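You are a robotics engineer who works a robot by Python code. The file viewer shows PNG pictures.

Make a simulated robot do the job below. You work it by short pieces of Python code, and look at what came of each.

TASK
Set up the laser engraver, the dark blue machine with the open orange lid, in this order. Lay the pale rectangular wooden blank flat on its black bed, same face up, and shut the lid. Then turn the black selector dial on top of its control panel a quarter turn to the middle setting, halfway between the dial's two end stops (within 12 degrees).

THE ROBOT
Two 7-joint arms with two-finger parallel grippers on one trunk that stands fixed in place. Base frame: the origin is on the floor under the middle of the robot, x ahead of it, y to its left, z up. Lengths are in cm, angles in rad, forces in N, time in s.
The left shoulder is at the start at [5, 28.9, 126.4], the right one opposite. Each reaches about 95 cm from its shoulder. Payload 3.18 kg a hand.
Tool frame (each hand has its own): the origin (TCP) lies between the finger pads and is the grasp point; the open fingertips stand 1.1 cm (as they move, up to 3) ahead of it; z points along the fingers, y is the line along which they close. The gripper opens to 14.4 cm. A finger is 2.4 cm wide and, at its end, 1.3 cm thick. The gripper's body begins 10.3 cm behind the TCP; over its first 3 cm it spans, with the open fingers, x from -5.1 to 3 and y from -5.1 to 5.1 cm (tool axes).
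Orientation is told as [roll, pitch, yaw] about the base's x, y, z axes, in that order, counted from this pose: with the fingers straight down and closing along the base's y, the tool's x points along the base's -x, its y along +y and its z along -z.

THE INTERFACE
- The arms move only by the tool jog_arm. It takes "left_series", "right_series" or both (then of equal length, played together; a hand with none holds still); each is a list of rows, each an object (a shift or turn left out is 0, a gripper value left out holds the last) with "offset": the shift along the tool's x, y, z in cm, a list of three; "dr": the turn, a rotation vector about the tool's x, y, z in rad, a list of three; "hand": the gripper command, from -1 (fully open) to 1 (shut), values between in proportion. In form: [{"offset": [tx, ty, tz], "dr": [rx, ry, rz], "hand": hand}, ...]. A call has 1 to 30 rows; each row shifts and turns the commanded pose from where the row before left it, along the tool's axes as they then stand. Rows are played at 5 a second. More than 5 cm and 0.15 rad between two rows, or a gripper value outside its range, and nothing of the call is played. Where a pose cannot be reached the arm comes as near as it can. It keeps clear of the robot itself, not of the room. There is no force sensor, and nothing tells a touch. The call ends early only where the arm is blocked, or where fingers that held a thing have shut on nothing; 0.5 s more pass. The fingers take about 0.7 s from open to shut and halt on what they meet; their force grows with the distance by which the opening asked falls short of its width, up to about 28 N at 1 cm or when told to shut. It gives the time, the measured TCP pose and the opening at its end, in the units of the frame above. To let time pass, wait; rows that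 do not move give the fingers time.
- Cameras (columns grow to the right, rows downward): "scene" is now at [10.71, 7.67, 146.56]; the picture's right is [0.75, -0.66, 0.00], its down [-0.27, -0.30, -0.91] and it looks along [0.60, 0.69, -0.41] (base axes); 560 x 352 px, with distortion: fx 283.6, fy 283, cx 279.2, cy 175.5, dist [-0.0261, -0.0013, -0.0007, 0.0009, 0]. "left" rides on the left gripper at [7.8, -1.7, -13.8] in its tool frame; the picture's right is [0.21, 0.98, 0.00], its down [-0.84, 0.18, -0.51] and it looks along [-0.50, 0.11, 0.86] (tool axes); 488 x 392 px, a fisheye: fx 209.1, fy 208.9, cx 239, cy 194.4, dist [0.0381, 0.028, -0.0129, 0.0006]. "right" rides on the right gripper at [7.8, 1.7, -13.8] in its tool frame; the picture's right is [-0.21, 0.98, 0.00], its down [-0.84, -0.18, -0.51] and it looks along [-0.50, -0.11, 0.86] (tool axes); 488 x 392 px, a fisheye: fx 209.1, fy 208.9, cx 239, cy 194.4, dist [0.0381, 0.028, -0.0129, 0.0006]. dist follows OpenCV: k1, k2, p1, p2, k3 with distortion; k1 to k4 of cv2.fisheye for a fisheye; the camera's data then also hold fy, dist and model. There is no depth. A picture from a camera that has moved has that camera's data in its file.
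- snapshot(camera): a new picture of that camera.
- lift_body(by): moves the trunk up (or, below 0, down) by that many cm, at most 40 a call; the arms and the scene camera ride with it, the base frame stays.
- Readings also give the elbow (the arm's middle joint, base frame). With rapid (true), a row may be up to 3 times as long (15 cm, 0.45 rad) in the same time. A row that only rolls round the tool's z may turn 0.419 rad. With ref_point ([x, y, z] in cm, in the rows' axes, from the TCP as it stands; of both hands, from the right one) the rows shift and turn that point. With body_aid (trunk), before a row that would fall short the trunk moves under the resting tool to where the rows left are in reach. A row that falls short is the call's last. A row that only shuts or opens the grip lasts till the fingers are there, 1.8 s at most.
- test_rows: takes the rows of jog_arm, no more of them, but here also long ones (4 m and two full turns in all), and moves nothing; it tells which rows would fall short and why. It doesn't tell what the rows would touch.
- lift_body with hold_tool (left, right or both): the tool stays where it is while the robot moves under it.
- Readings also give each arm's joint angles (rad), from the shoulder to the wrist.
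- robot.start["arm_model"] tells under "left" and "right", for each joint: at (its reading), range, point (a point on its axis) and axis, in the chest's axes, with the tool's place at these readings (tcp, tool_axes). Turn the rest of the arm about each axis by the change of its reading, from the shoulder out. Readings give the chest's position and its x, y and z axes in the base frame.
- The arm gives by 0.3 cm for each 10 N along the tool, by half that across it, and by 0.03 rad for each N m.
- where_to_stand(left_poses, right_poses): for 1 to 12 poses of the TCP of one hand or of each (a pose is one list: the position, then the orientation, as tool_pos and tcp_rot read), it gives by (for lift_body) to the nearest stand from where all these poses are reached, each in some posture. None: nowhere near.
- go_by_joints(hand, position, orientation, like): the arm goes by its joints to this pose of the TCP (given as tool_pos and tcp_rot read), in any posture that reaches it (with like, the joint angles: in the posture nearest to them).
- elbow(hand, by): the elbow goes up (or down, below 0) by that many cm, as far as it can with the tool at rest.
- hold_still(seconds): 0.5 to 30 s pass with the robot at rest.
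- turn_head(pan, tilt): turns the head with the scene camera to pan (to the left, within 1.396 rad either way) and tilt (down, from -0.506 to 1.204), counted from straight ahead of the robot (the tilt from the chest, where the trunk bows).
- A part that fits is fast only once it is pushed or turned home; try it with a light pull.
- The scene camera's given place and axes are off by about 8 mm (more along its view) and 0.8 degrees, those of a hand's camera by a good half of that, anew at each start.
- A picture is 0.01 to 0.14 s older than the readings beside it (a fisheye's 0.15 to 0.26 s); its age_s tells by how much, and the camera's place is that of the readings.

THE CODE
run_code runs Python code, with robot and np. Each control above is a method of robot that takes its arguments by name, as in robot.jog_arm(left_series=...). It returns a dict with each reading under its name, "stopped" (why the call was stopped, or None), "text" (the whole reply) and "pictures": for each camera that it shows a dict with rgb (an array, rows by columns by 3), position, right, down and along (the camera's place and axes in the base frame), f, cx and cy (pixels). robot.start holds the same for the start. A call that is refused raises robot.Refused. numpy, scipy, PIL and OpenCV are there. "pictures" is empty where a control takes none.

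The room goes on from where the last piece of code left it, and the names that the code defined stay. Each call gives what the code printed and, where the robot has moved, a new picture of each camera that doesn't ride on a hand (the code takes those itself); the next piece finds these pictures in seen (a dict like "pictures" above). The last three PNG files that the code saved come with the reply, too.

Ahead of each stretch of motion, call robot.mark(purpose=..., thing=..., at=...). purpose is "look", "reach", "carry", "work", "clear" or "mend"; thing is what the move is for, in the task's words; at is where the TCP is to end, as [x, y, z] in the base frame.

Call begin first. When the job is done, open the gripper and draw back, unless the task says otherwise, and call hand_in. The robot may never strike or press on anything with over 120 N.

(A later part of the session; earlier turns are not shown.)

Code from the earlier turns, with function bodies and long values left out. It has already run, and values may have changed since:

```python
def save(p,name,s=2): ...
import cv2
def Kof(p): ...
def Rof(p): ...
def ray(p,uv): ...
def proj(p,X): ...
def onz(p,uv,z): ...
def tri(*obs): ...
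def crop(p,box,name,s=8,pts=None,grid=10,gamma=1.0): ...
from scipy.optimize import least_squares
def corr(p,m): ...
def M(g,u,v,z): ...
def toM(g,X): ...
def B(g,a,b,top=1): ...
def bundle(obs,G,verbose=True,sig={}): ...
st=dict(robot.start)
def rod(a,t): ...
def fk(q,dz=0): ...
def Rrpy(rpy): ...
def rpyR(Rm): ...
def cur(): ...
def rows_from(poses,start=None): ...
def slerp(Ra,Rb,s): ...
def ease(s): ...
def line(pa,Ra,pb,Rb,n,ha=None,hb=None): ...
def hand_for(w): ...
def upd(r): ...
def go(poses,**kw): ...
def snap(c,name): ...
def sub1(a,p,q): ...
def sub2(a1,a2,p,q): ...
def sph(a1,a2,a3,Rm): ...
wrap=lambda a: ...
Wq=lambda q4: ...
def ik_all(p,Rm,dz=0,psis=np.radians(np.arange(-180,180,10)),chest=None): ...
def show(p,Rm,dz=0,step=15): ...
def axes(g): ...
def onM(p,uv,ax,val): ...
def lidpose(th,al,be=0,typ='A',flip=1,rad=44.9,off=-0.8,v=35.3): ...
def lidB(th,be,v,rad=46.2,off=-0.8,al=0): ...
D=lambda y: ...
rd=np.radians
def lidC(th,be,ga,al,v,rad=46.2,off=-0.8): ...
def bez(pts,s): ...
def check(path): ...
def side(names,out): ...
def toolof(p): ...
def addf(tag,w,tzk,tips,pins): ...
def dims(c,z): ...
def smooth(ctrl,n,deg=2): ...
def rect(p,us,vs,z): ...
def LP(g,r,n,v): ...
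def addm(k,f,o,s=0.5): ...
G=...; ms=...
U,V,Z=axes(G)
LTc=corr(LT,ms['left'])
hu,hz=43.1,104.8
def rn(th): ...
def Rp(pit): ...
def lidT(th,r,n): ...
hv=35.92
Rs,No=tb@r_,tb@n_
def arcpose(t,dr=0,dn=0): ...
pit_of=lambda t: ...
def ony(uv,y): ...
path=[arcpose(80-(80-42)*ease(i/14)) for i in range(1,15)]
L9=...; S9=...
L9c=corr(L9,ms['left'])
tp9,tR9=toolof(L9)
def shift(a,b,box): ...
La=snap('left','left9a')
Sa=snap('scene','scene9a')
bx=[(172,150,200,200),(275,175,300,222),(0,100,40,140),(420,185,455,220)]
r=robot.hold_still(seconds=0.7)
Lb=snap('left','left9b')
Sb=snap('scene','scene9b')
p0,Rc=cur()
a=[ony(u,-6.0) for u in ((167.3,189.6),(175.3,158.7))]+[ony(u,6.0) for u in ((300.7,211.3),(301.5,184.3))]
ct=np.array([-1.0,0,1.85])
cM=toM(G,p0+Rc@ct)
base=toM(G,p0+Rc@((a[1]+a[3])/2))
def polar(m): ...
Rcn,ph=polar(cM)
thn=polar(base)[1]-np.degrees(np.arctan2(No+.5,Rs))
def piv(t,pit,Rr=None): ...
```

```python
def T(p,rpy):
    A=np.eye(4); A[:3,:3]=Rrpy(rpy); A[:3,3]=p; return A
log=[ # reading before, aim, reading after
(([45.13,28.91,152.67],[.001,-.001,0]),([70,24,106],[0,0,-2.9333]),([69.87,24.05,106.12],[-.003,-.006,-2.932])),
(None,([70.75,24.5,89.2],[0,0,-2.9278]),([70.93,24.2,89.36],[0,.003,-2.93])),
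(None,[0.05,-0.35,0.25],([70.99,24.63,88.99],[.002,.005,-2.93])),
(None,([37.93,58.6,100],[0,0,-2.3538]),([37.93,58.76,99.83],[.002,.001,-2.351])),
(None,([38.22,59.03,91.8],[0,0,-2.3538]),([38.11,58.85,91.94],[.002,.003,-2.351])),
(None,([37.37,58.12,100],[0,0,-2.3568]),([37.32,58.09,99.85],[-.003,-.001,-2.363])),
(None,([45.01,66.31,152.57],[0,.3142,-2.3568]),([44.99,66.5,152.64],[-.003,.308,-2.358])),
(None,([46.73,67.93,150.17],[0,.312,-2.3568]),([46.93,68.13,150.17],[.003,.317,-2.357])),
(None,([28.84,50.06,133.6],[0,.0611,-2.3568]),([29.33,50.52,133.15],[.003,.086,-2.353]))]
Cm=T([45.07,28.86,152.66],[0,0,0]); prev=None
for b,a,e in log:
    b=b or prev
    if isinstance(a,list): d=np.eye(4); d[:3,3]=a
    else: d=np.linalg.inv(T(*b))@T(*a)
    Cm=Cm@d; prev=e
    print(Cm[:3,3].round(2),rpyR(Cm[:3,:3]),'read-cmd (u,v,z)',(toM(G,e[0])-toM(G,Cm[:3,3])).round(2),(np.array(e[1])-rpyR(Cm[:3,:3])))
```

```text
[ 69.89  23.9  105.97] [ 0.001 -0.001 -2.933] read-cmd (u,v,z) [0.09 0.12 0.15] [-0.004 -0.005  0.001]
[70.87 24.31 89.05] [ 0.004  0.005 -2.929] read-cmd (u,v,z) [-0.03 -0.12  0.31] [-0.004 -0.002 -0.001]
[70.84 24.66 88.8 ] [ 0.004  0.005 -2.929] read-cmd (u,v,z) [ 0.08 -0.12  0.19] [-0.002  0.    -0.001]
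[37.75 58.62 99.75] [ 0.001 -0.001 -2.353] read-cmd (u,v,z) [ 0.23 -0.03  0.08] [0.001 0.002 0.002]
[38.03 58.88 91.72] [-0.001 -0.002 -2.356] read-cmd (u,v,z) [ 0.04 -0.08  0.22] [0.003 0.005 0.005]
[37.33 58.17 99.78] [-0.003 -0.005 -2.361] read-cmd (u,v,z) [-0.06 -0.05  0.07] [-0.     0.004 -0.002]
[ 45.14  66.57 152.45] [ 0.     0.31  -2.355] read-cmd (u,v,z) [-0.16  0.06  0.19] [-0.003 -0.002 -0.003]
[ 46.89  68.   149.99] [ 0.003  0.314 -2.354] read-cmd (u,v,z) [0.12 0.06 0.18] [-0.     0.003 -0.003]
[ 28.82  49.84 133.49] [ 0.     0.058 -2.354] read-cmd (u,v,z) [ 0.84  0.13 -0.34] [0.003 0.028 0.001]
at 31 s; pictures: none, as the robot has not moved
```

```python
Rs2=np.sqrt(43.95**2-2.93**2); Nf=-2.93; tz=2.65
def pushpose(t,pit,gap=0,rB=None):
    al=pit-t; a,b=rn(rd(t)); Rm=Rp(rd(pit))
    if rB is None: rB=np.interp(al,[46,80,103],[0.55,0.9,1.5])
    ln=min(2.4,(2.95-rB)/np.sin(rd(al))); nB=max(0,ln*np.cos(rd(al)))+gap
    return M(G,hu,hv,hz)+(Rs2+rB)*a+(Nf+nB)*b-Rm@np.array([1.2,0,tz]),Rm
cmd=(Cm[:3,3]+[0.03,0.03,0.17],Cm[:3,:3].copy())
def go2(poses,test=True):
    global cmd
    rows=rows_from(poses,cmd); r=robot.jog_arm(left_series=rows); upd(r); cmd=(np.array(poses[-1][0]),poses[-1][1])
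    print('stopped',r['stopped'],'t',r['clock'],'M',toM(G,r['left_tool_pos']).round(2),'rot',r['left_tcp_rot'],'w',r['left_width'],'\n q',r['left_joint angles'],'elbow',r['left_elbow'],'chest',r['chest position'],r['chest axes'][2],'\n aim',toM(G,cmd[0]).round(2),rpyR(cmd[1]))
    return r
pit2=lambda t:np.interp(t,[0,12,39.3],[103,103,88])
pa,Ra=pushpose(thn,88,0.5); p0,Rc=cur(); pr=(p0+cmd[0])/2; Rr=slerp(Rc,cmd[1],.5)
print(toM(G,p0),toM(G,cmd[0]),toM(G,pa))
sh=[(pr,Rr,None),(pr,Rr,hand_for(12.8)),(pa,Ra,None),(pa,Ra,hand_for(9.0))]
tt=[thn*(1-ease(i/16)) for i in range(1,17)]
arc=[pushpose(t,pit2(t)) for t in tt]
for t,(p,Rm) in zip(tt,arc): print(round(t,1),toM(G,p).round(2),np.linalg.norm(p-25.1*Rm[:,2]-[5,28.86,126.35]).round(2))
tx=robot.test_rows(left_series=rows_from(sh+arc,cmd))['text']; print(tx)
if tx.startswith('every'):
    robot.mark(purpose='mend',thing='orange lid',at=pa.round(1).tolist())
    go2(sh)
    L10=snap('left','left10'); S10=snap('scene','scene10')
    crop(L10,(110,90,370,270),'a.png',5); crop(S10,(160,235,290,330),'b.png',9)
```

```text
[  6.595  35.898 133.13 ] [  5.81   35.773 133.664] [  6.88  35.92 134.88]
37.8 [  5.86  35.92 133.57] 44.99
36.0 [  5.01  35.92 132.36] 43.84
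33.8 [  4.04  35.92 130.87] 42.48
31.3 [  3.02  35.92 129.13] 40.97
28.6 [  2.    35.92 127.17] 39.36
25.7 [  1.    35.92 124.99] 37.69
22.7 [  0.1   35.92 122.66] 36.08
19.6 [ -0.67  35.92 120.25] 34.63
16.6 [ -1.36  35.92 117.82] 33.34
13.6 [ -1.91  35.92 115.4 ] 32.33
10.7 [ -2.31  35.92 113.14] 31.39
8.0 [ -2.59  35.92 111.02] 30.43
5.5 [ -2.75  35.92 109.06] 29.74
3.3 [ -2.83  35.92 107.33] 29.29
1.4 [ -2.85  35.92 105.87] 29.04
0.0 [ -2.83  35.92 104.72] 28.93
every row is in reach
stopped None t 33.3 M [  7.04  36.02 134.68] rot [-0.002, 0.038, -2.355] w 8.96 
 q [0.424, 2.133, 0.173, 1.887, -1.852, 2.496, 0.178] elbow [-0.2, 59.24, 145.75] chest [2.99, 0.04, 126.44] [-0.0006, 0.0002, 1.0] 
 aim [  6.88  35.92 134.88] [-0.     0.035 -2.357]
at 33 s; pictures: scene, a.png, b.png
```

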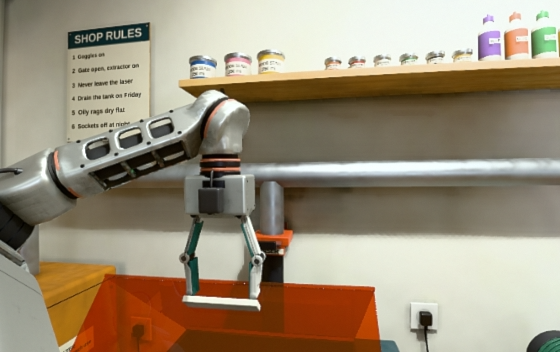

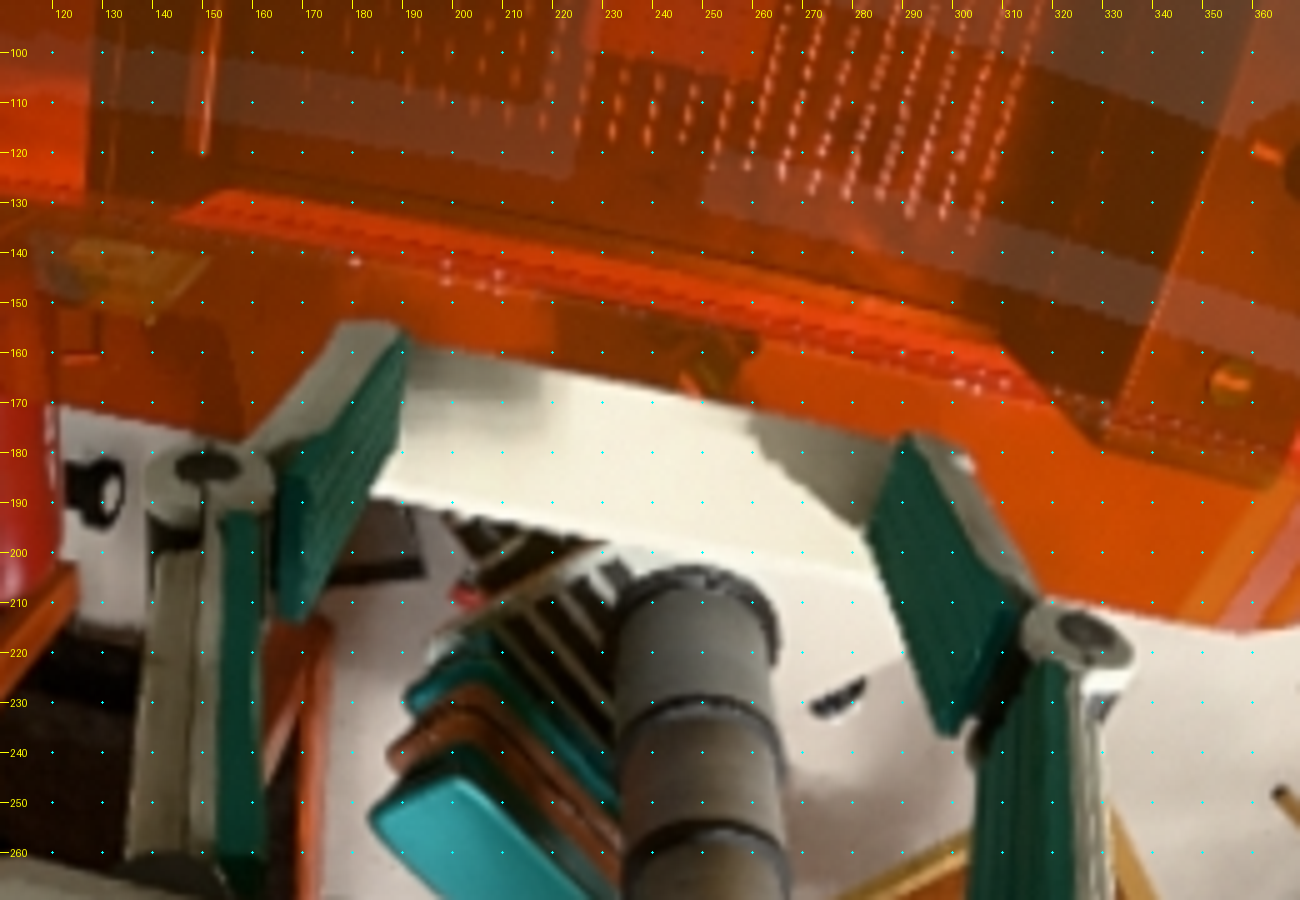

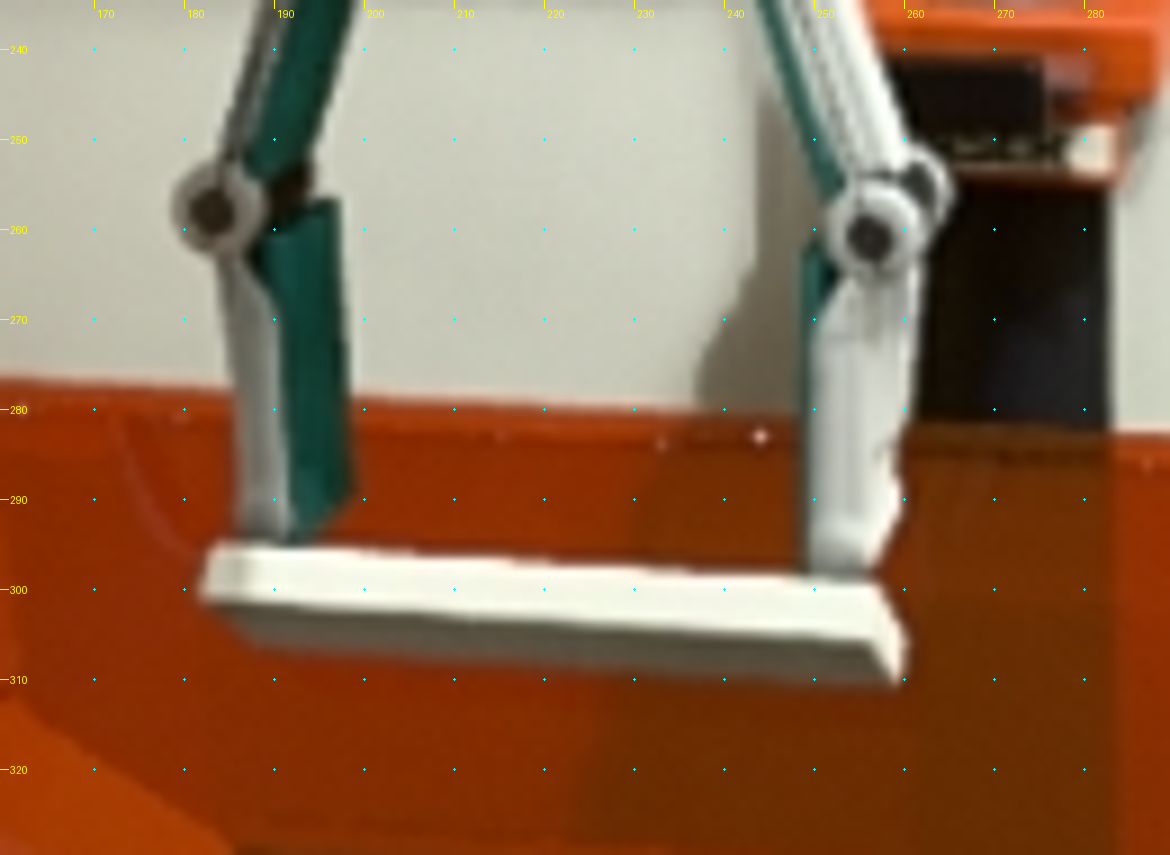

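```python
robot.mark(purpose='look',thing='orange lid',at=st['left_tool_pos'])
upd(robot.turn_head(pan=0.92,tilt=0.8))
robot.mark(purpose='work',thing='orange lid',at=arc[-1][0].round(1).tolist())
go2(arc)
L11=snap('left','left11'); S11=snap('scene','scene11'); R11=snap('right','right11')
crop(L11,(0,0,488,392),'a.png',3,grid=20); crop(S11,(0,0,560,352),'b.png',3,grid=20); crop(R11,(360,10,488,190),'c.png',6)
```

```text
stopped None t 38.5 M [ -3.03  35.93 104.85] rot [0.002, -0.227, -2.354] w 8.96 
 q [1.026, 1.925, -1.028, 2.475, -1.773, 1.799, 0.794] elbow [-2.72, 64.02, 133.0] chest [3.13, -0.05, 126.5] [-0.0006, -0.0002, 1.0] 
 aim [ -2.83  35.92 104.72] [-0.    -0.227 -2.357]
at 38 s; pictures: scene, a.png, b.png, c.png
```

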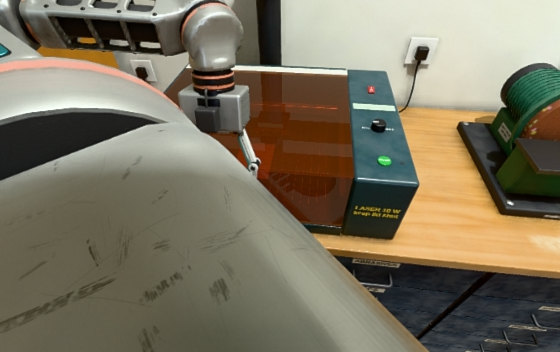

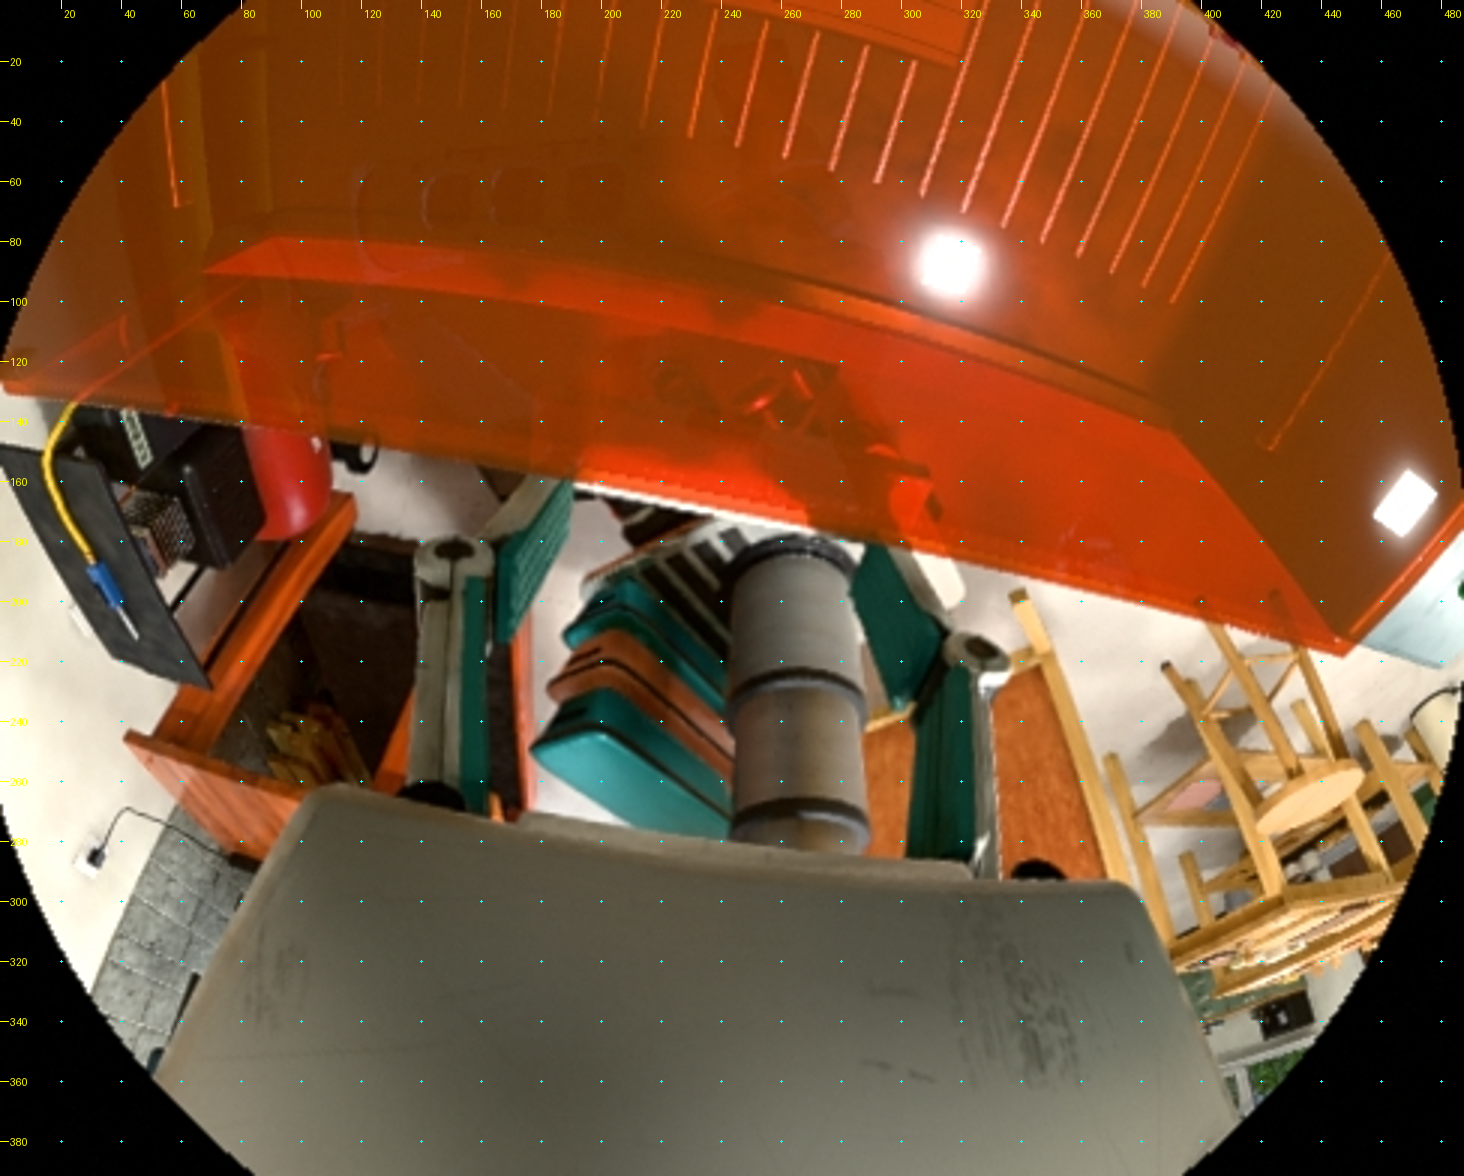

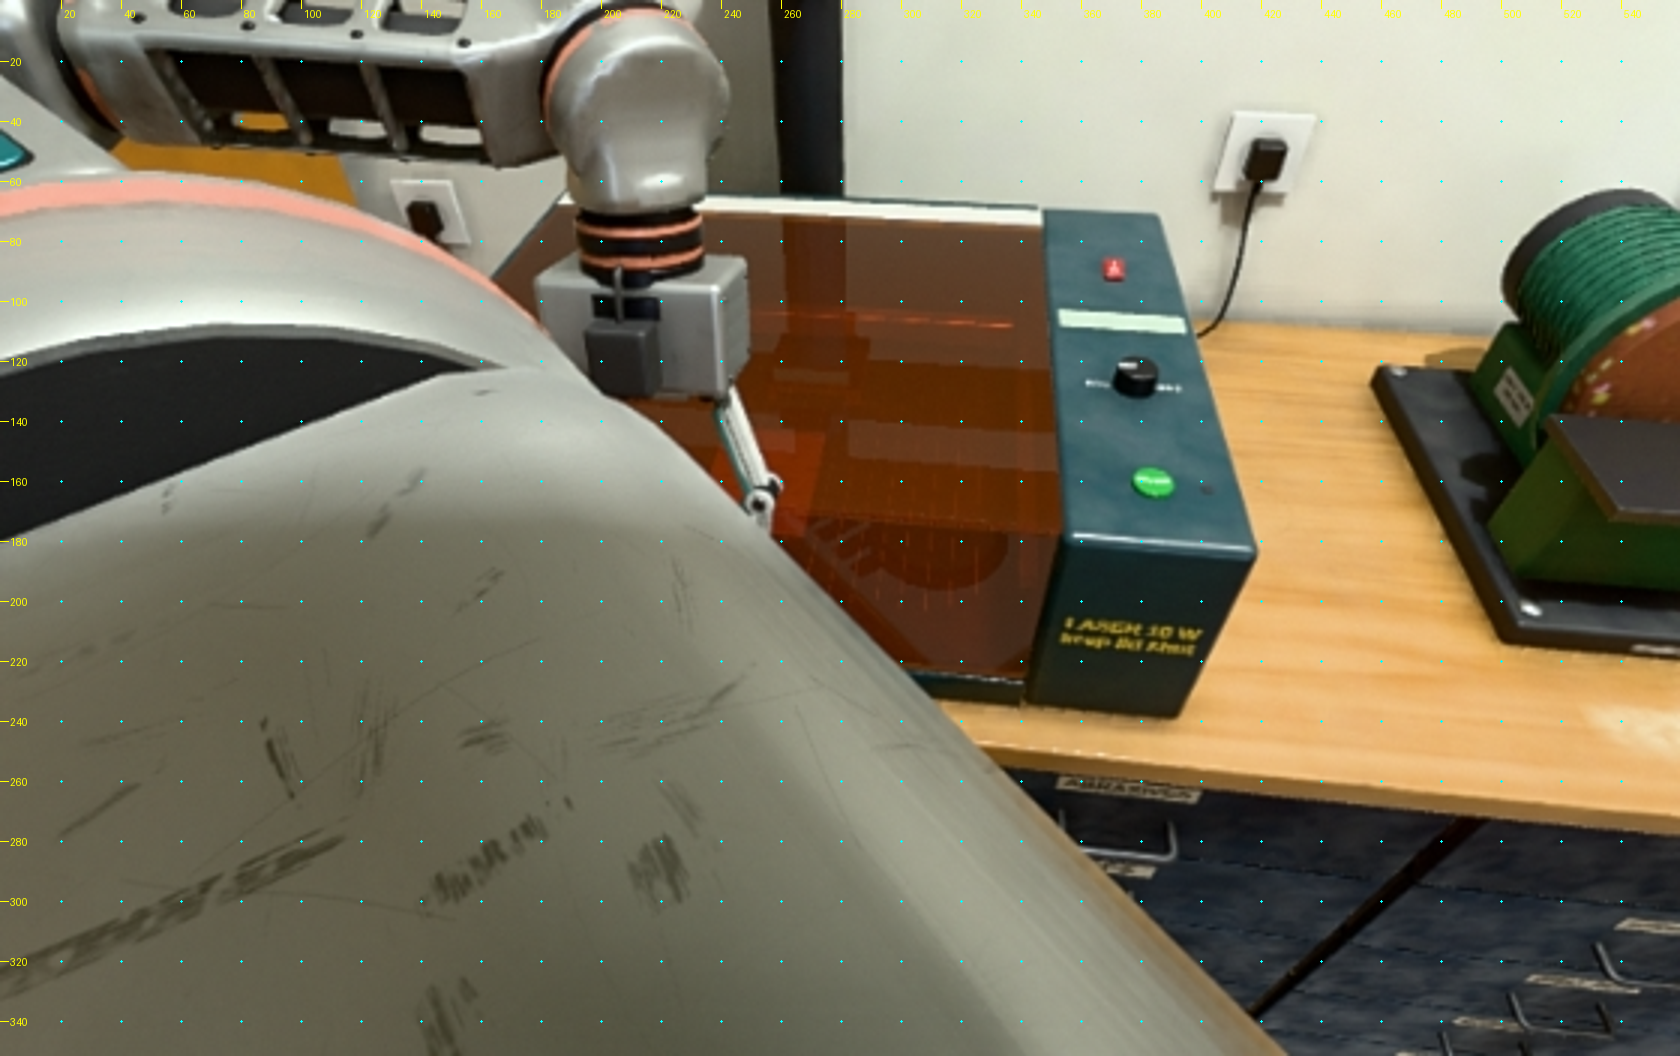

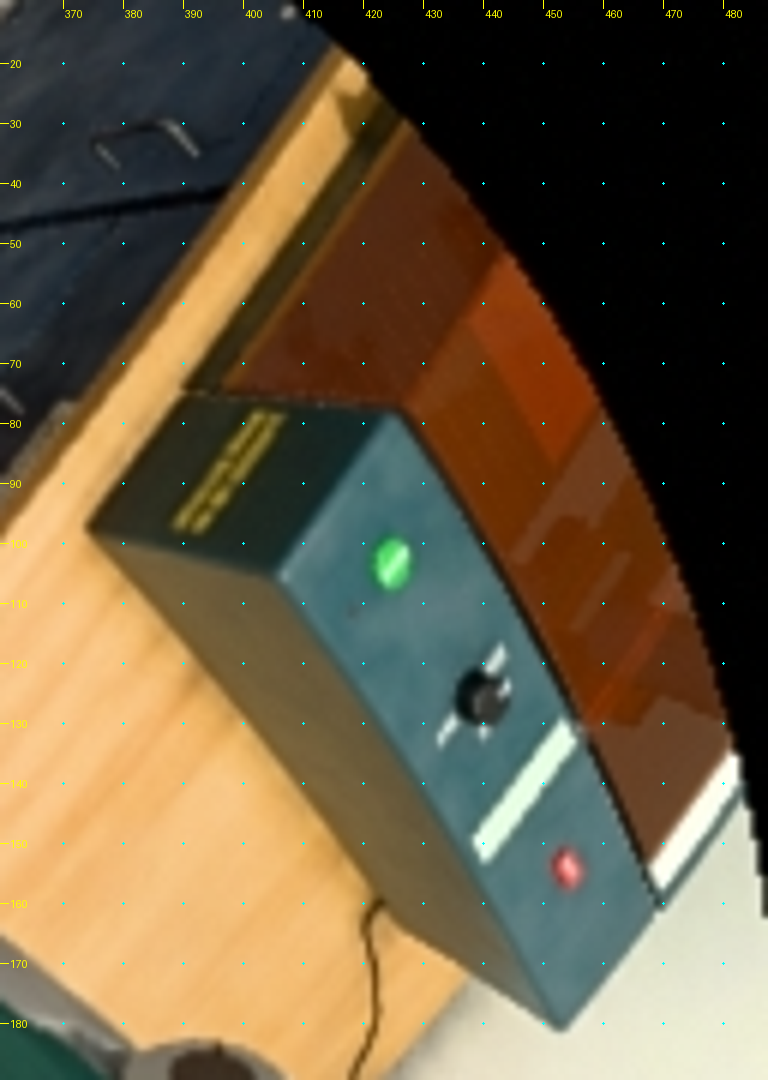

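```python
go2([(cmd[0]-0.55*Z,cmd[1]),(cmd[0]-0.55*Z,cmd[1])])
S12=snap('scene','scene12'); L12=snap('left','left12')
print('finger',shift(S11,S12,(245,155,260,172)),'skirt edge',shift(S11,S12,(312,219,338,230)),'panel',shift(S11,S12,(370,150,410,190)))
crop(S11,(290,160,365,245),'t1.jpg',9,gamma=.6);crop(S12,(290,160,365,245),'t2.jpg',9,gamma=.6); side(['t1.jpg','t2.jpg'],'a.png')
crop(L11,(420,150,488,235),'t1.jpg',9);crop(L12,(420,150,488,235),'t2.jpg',9); side(['t1.jpg','t2.jpg'],'b.png')
```

```text
stopped None t 39.0 M [ -2.96  35.86 104.72] rot [0.0, -0.225, -2.355] w 9.17 
 q [1.023, 1.925, -1.03, 2.477, -1.778, 1.794, 0.796] elbow [-3.0, 63.92, 132.89] chest [2.86, -0.21, 126.43] [-0.0013, -0.0011, 1.0] 
 aim [ -2.83  35.92 104.17] [-0.    -0.227 -2.357]
finger [0.5  0.24] skirt edge [ 0.89 -0.  ] panel [-0.32 -0.12]
at 39 s; pictures: scene, a.png, b.png
```

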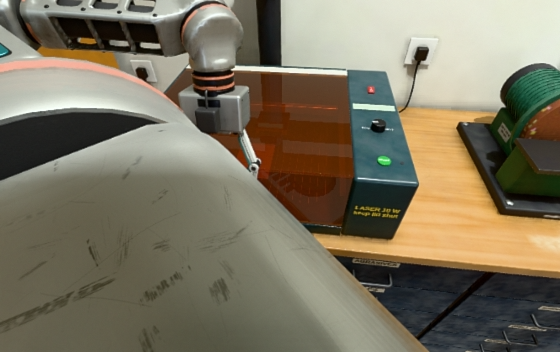

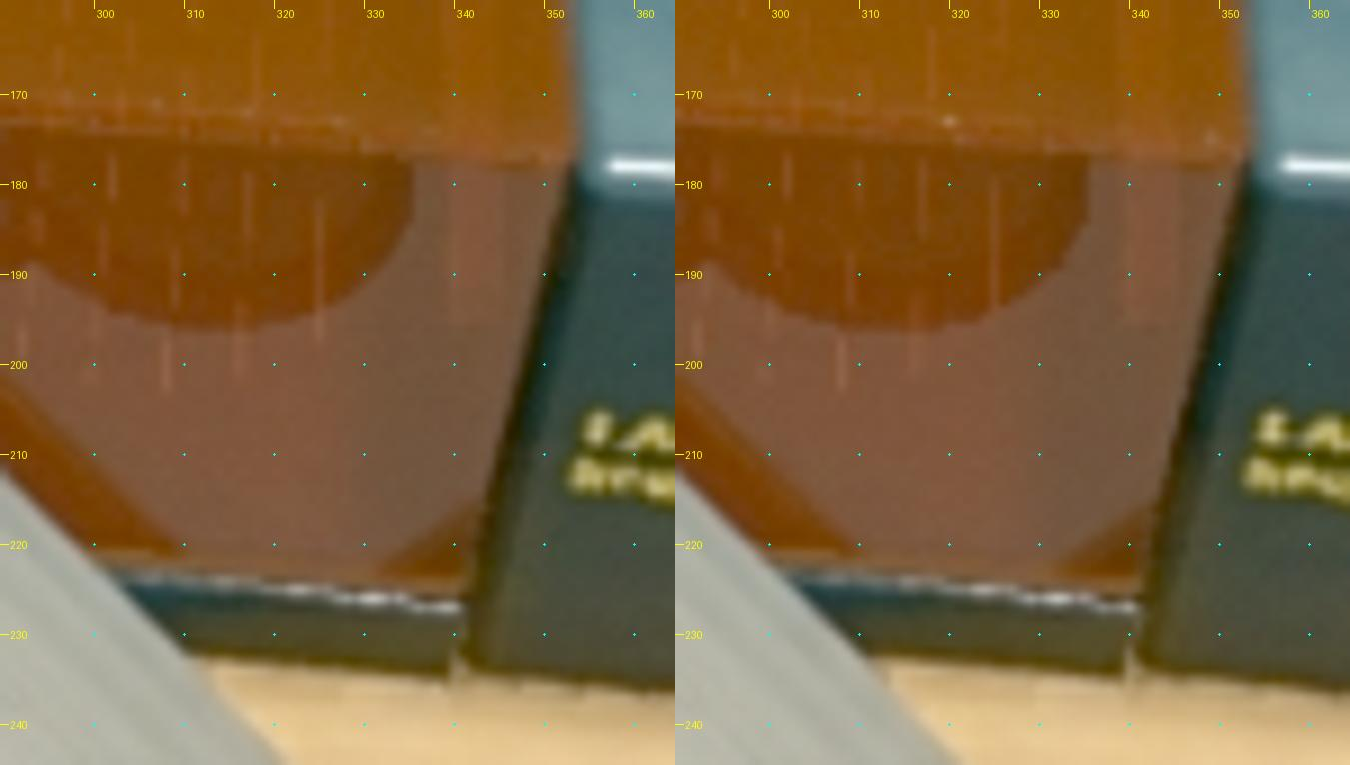

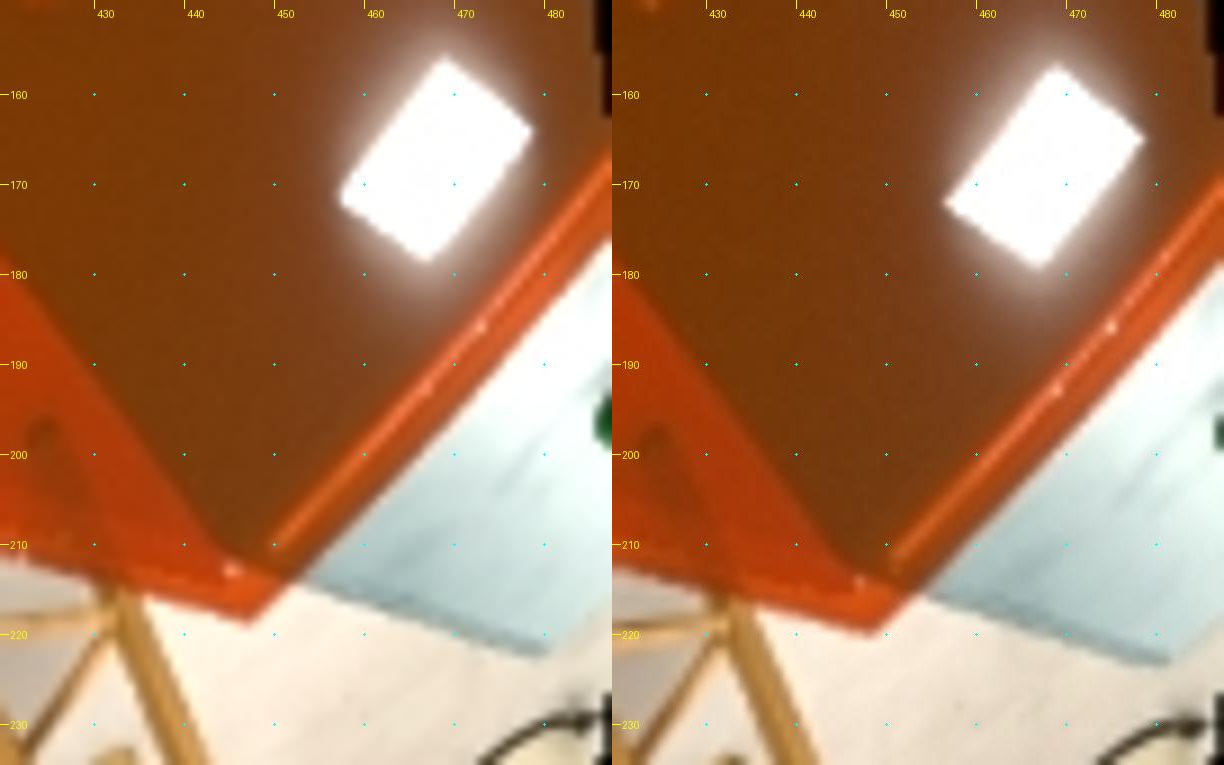

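```python
m0=toM(G,cmd[0]); du,dv=G['du'],G['dv']
c=smooth([[*m0,103,9],[m0[0]-.3,m0[1],112,101,9],[8,19,115,93,7.5],[du,dv,114.5,90,6.5],[du,dv,111,90,6.5]],15)
path=[(M(G,*w[:3]),Rp(rd(w[3])),hand_for(w[4])) for w in c]
print(c.round(1))
tx=robot.test_rows(left_series=rows_from(path+[(M(G,du,dv,108),Rp(rd(90))),(M(G,du,dv,108),D(G['yaw']-1.5*np.pi))],cmd))['text']; print(tx)
if tx.startswith('every'):
    robot.mark(purpose='reach',thing='black selector dial',at=M(G,du,dv,108).round(1).tolist())
    go2(path)
    S13=snap('scene','scene13'); R13=snap('right','right13'); L13=snap('left','left13')
    L13c=corr(L13,ms['left'])
    crop(L13,(170,110,310,230),'a.png',9,proj(L13c,[M(G,du,dv,G['dz'])]),gamma=.7); save(L13,'b.png',2); crop(S13,(340,70,420,150),'c.png',11,gamma=.8)
```

```text
[[ -2.8  35.8 105.9 102.5   9. ]
 [ -2.6  35.3 108.  101.8   8.9]
 [ -1.8  34.1 110.1 100.7   8.8]
 [ -0.6  32.1 111.8  99.4   8.7]
 [  1.1  29.6 113.   98.    8.4]
 [  2.9  26.8 113.6  96.7   8.2]
 [  4.8  23.9 114.1  95.4   7.9]
 [  6.7  20.9 114.4  94.2   7.7]
 [  8.6  17.9 114.7  93.1   7.4]
 [ 10.4  15.1 114.8  92.2   7.2]
 [ 12.   12.3 114.7  91.5   7. ]
 [ 13.6   9.8 114.5  90.9   6.8]
 [ 14.9   7.7 113.8  90.4   6.6]
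 [ 15.8   6.2 112.6  90.1   6.5]
 [ 16.    5.8 111.   90.    6.5]]
every row is in reach
stopped None t 42.7 M [ 15.89   5.57 110.74] rot [0.002, -0.002, -2.355] w 6.49 
 q [1.548, 0.864, -1.278, 1.585, -2.449, 2.34, 0.637] elbow [31.02, 54.54, 126.82] chest [2.96, -0.05, 126.48] [-0.0005, -0.0001, 1.0] 
 aim [ 16.03   5.76 111.  ] [ 0.     0.    -2.357]
at 43 s; pictures: scene, a.png, b.png, c.png
```

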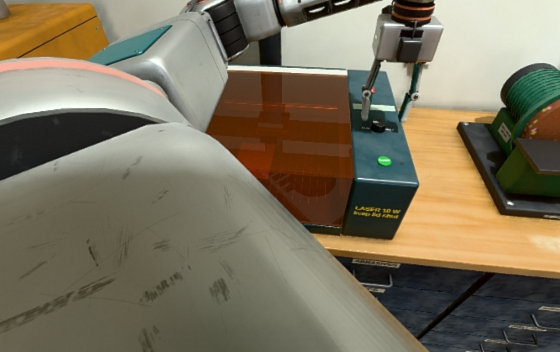

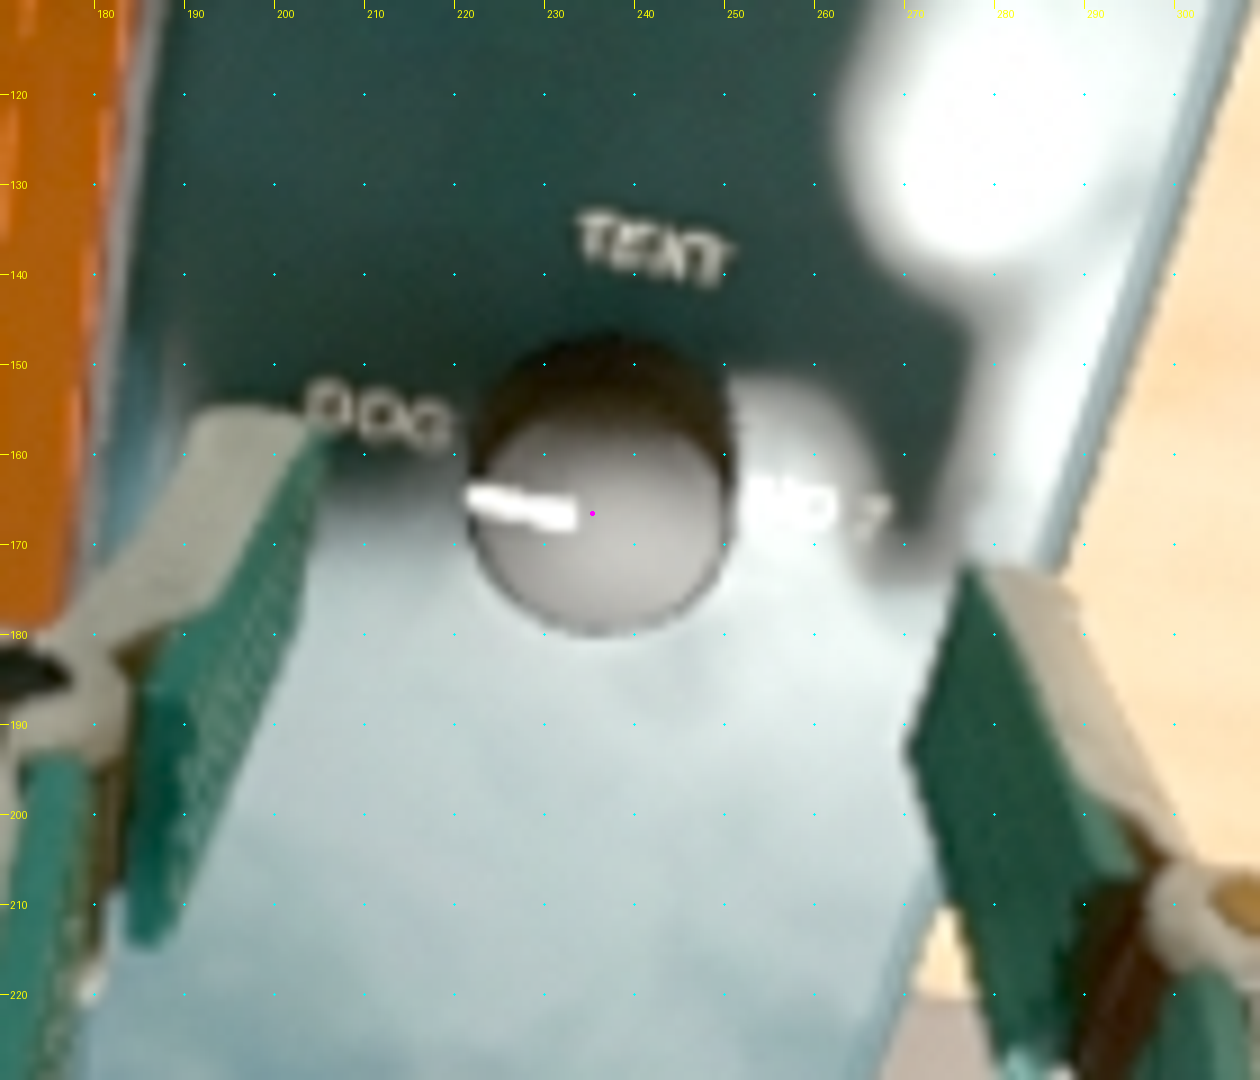

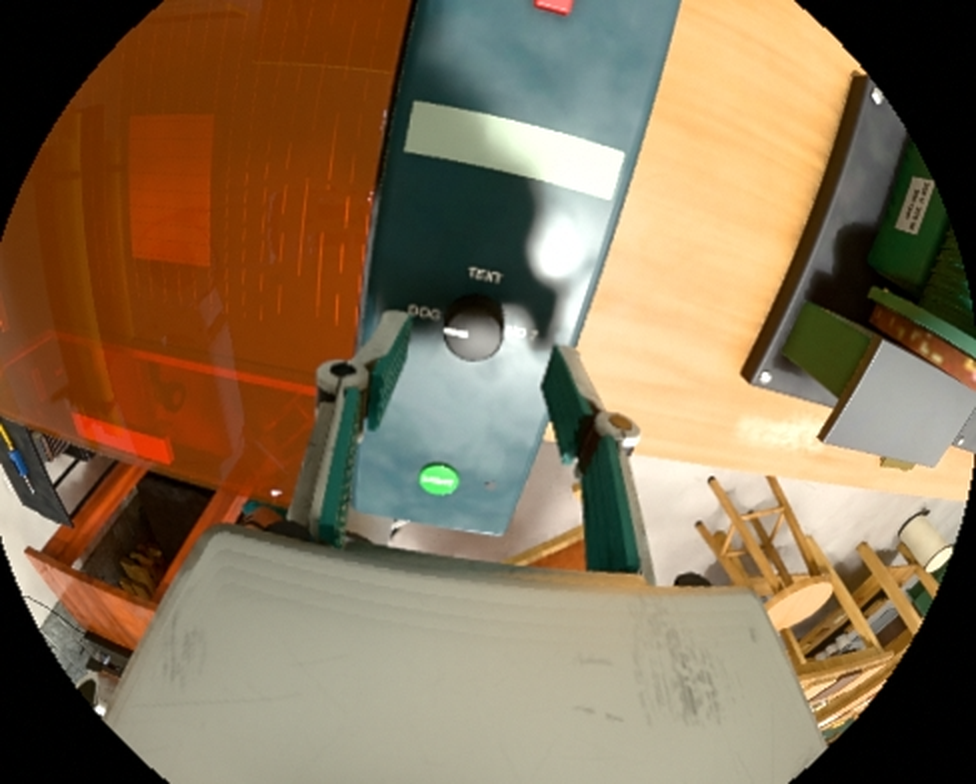

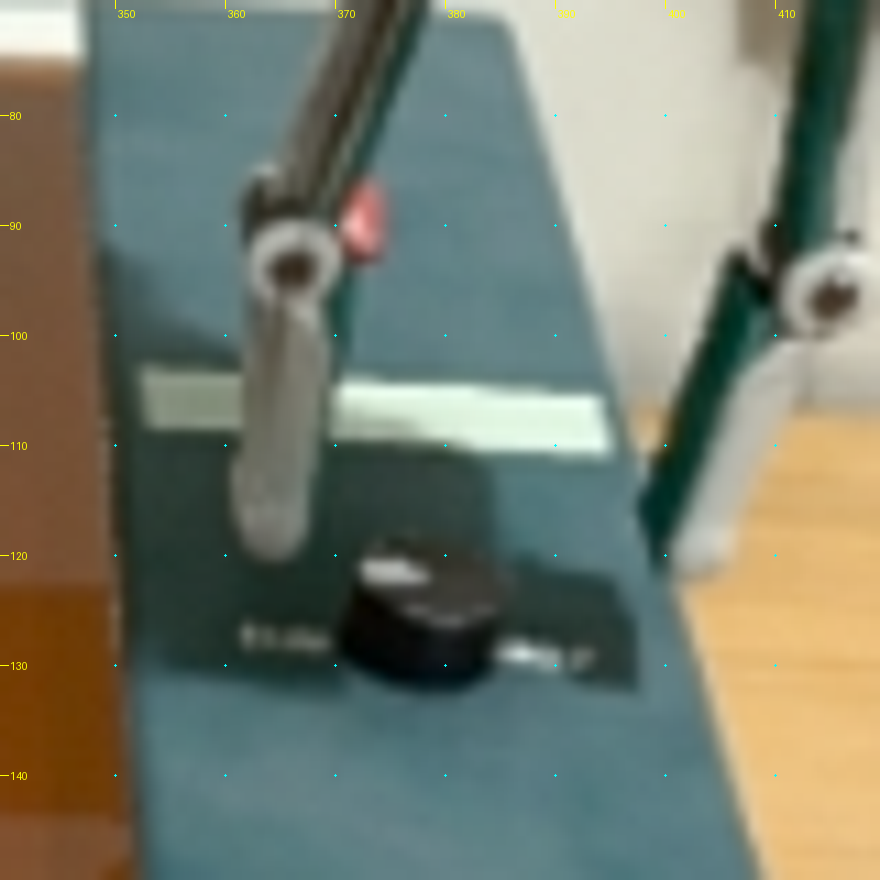

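```python
tp,tR=toolof(L13); S13c=corr(S13,ms['scene']); print(toM(G,tp),toM(G,fk(np.array(st['left_joint angles']))[0]))
pins=[tp+tR@np.array([-G['px'],sy*(6.49/2+G['py']),2.93+G['pz']]) for sy in (-1,1)]
e=proj(S13c,pins)-np.array([(366,93.9),(415.1,96.5)]); print(e); e=e.mean(0)
for nm,a,b in (('top',(235.9,167.6),(378.8,122.6)),('pointer',(227.6,165.8),(375.4,121.4)),('green',(219.3,239.8),(383.8,160)),('DOG',(211.7,155.6),(365.5,127.6)),('lcd fr',(305.8,99.7),(395.3,111)),('lcd fl',(202,75.6),(352.7,108.3))):
    Xp,er=tri((L13c,a),(S13c,np.array(b)+e)); print(nm,toM(G,Xp).round(2),(tR.T@(Xp-tp)).round(2),er.round(2))
for z in (4.2,4.4):
    q=np.array([onz(LTc,u,z) for u in ((221.4,166),(251,168.5),(236,180.6),(226,177),(246,177.3))])[:,:2]
    s=least_squares(lambda x:np.hypot(*(q-x[:2]).T)-x[2],[0,0,1.5]); print(z,s.x)
a,b=onM(L13c,(221.5,164.6),2,106.5),onM(L13c,(233.5,166.9),2,106.5); print('pointer angle from +u',np.degrees(np.arctan2((a-b)[1],(a-b)[0])))
```

```text
[ 15.852   5.324 110.876] [ 15.874   5.569 110.842]
[[ 0.541 -0.545]
 [-0.136 -0.492]]
top [ 15.99   5.71 106.55] [ 0.14 -0.39  4.33] [0.02 0.02]
pointer [ 16.07   6.51 106.74] [ 0.23 -1.19  4.13] [0.01 0.01]
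green [  5.12   5.61 105.21] [-10.73  -0.35   5.68] [0.04 0.04]
DOG [ 16.09   8.29 104.94] [ 0.26 -2.97  5.94] [0.02 0.02]
lcd fr [ 23.87   0.62 104.95] [8.   4.74 5.92] [0.01 0.01]
lcd fl [ 23.79  10.68 104.99] [ 7.97 -5.33  5.87] [0.07 0.07]
4.2 [ 0.219 -0.361  1.433]
4.4 [ 0.136 -0.347  1.449]
pointer angle from +u 90.71725547825315
at 43 s; pictures: none, as the robot has not moved
```

```python
d=np.array([0.16,-0.36,2.55])
rows=[{'offset':(d*[.6,.6,.4]).tolist(),'hand':hand_for(5.5)},{'offset':(d*[.4,.4,.4]).tolist(),'hand':hand_for(4.8)},{'offset':(d*[0,0,.2]).tolist()},{'hand':hand_for(1.8)}]
r=robot.jog_arm(left_series=rows); upd(r); print(r['stopped'],toM(G,r['left_tool_pos']),r['left_tcp_rot'],r['left_width'],r['left_joint angles'],r['chest axes'][2])
S14=snap('scene','scene14'); L14=snap('left','left14')
circ=lambda z,rr=1.45:[[rr*np.cos(a),rr*np.sin(a),z] for a in np.linspace(0,2*np.pi,12,endpoint=False)]+[[0,0,z]]
crop(L14,(170,110,310,230),'a.png',9,proj(LTc,circ(1.78)),gamma=.7); crop(S14,(340,80,420,150),'b.png',11,gamma=.8)
```

```text
None [ 16.104   6.051 108.07 ] [0.006, -0.001, -2.356] 3.16 [1.482, 0.883, -1.258, 1.609, -2.447, 2.281, 0.668] [-0.0002, -0.0003, 1.0]
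at 44 s; pictures: scene, a.png, b.png
```

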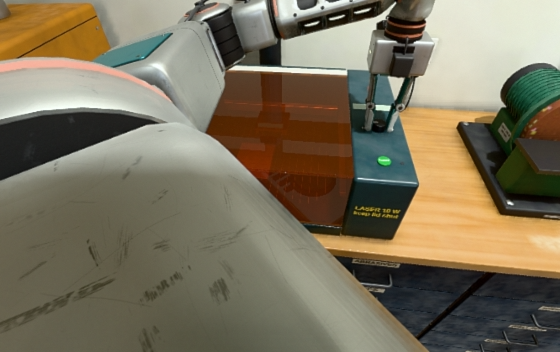

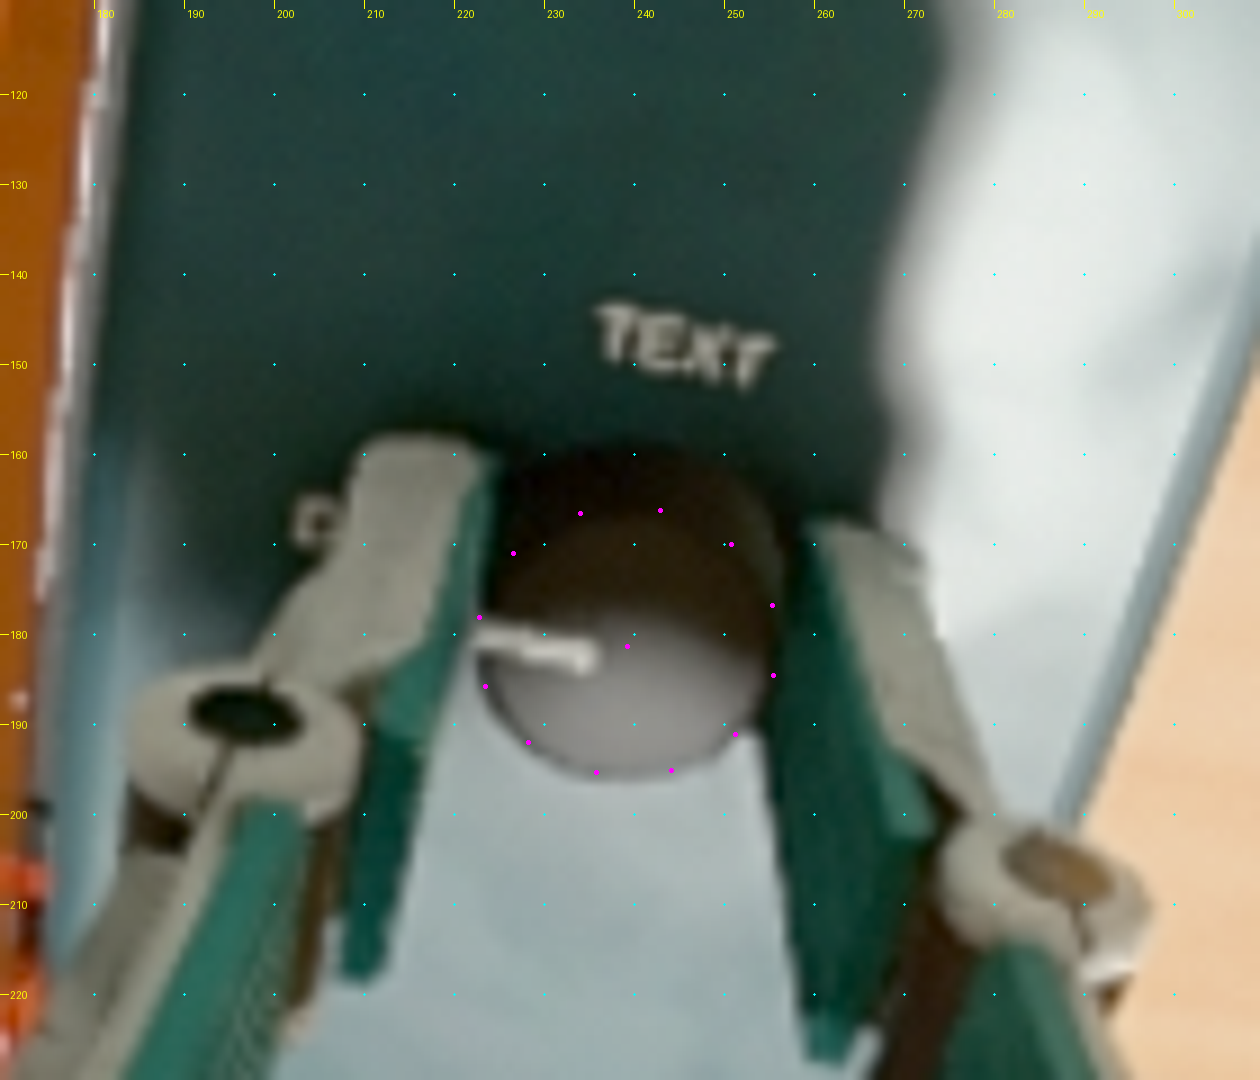

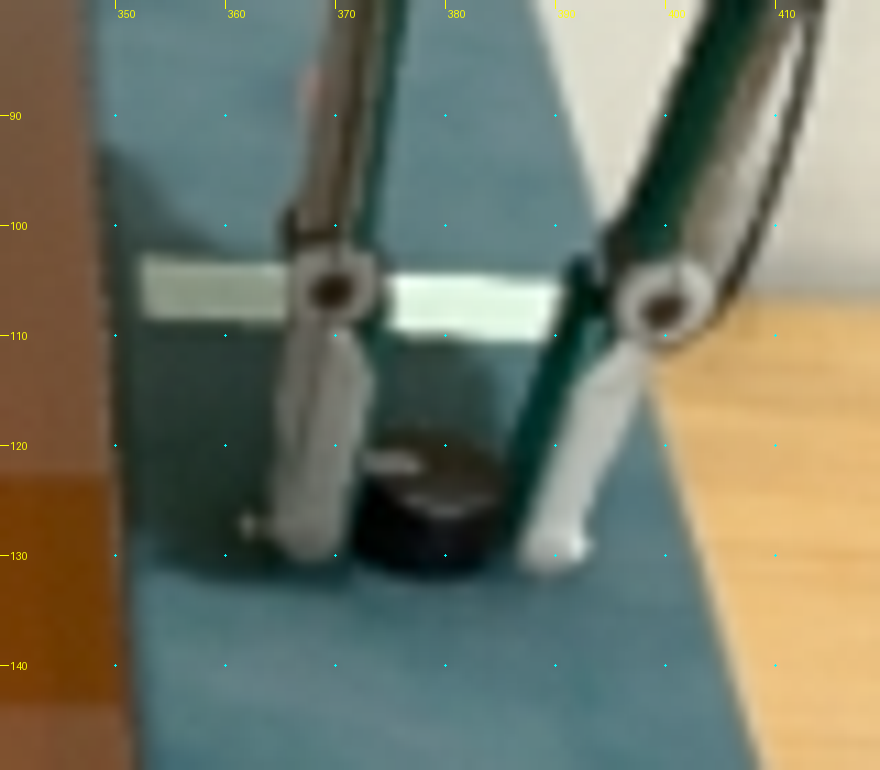

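```python
n=9; ss=np.diff([ease(i/n) for i in range(n+1)])
rows=[{'dr':[0,0,float(s*rd(90.5))]} for s in ss]
robot.mark(purpose='work',thing='black selector dial',at=st['left_tool_pos'])
r=robot.jog_arm(left_series=rows); upd(r); print(r['stopped'],toM(G,r['left_tool_pos']),r['left_tcp_rot'],r['left_width'],r['left_joint angles'],r['chest axes'][2])
S15=snap('scene','scene15'); L15=snap('left','left15')
crop(L15,(170,110,310,230),'a.png',9,gamma=.7); save(L15,'b.png',2)
```

```text
None [ 16.274   6.037 108.17 ] [0.005, 0.004, 2.348] 3.16 [1.663, 0.904, -1.518, 1.604, -2.213, 2.086, -0.796] [-0.0001, 0.0, 1.0]
at 47 s; pictures: scene, a.png, b.png
```

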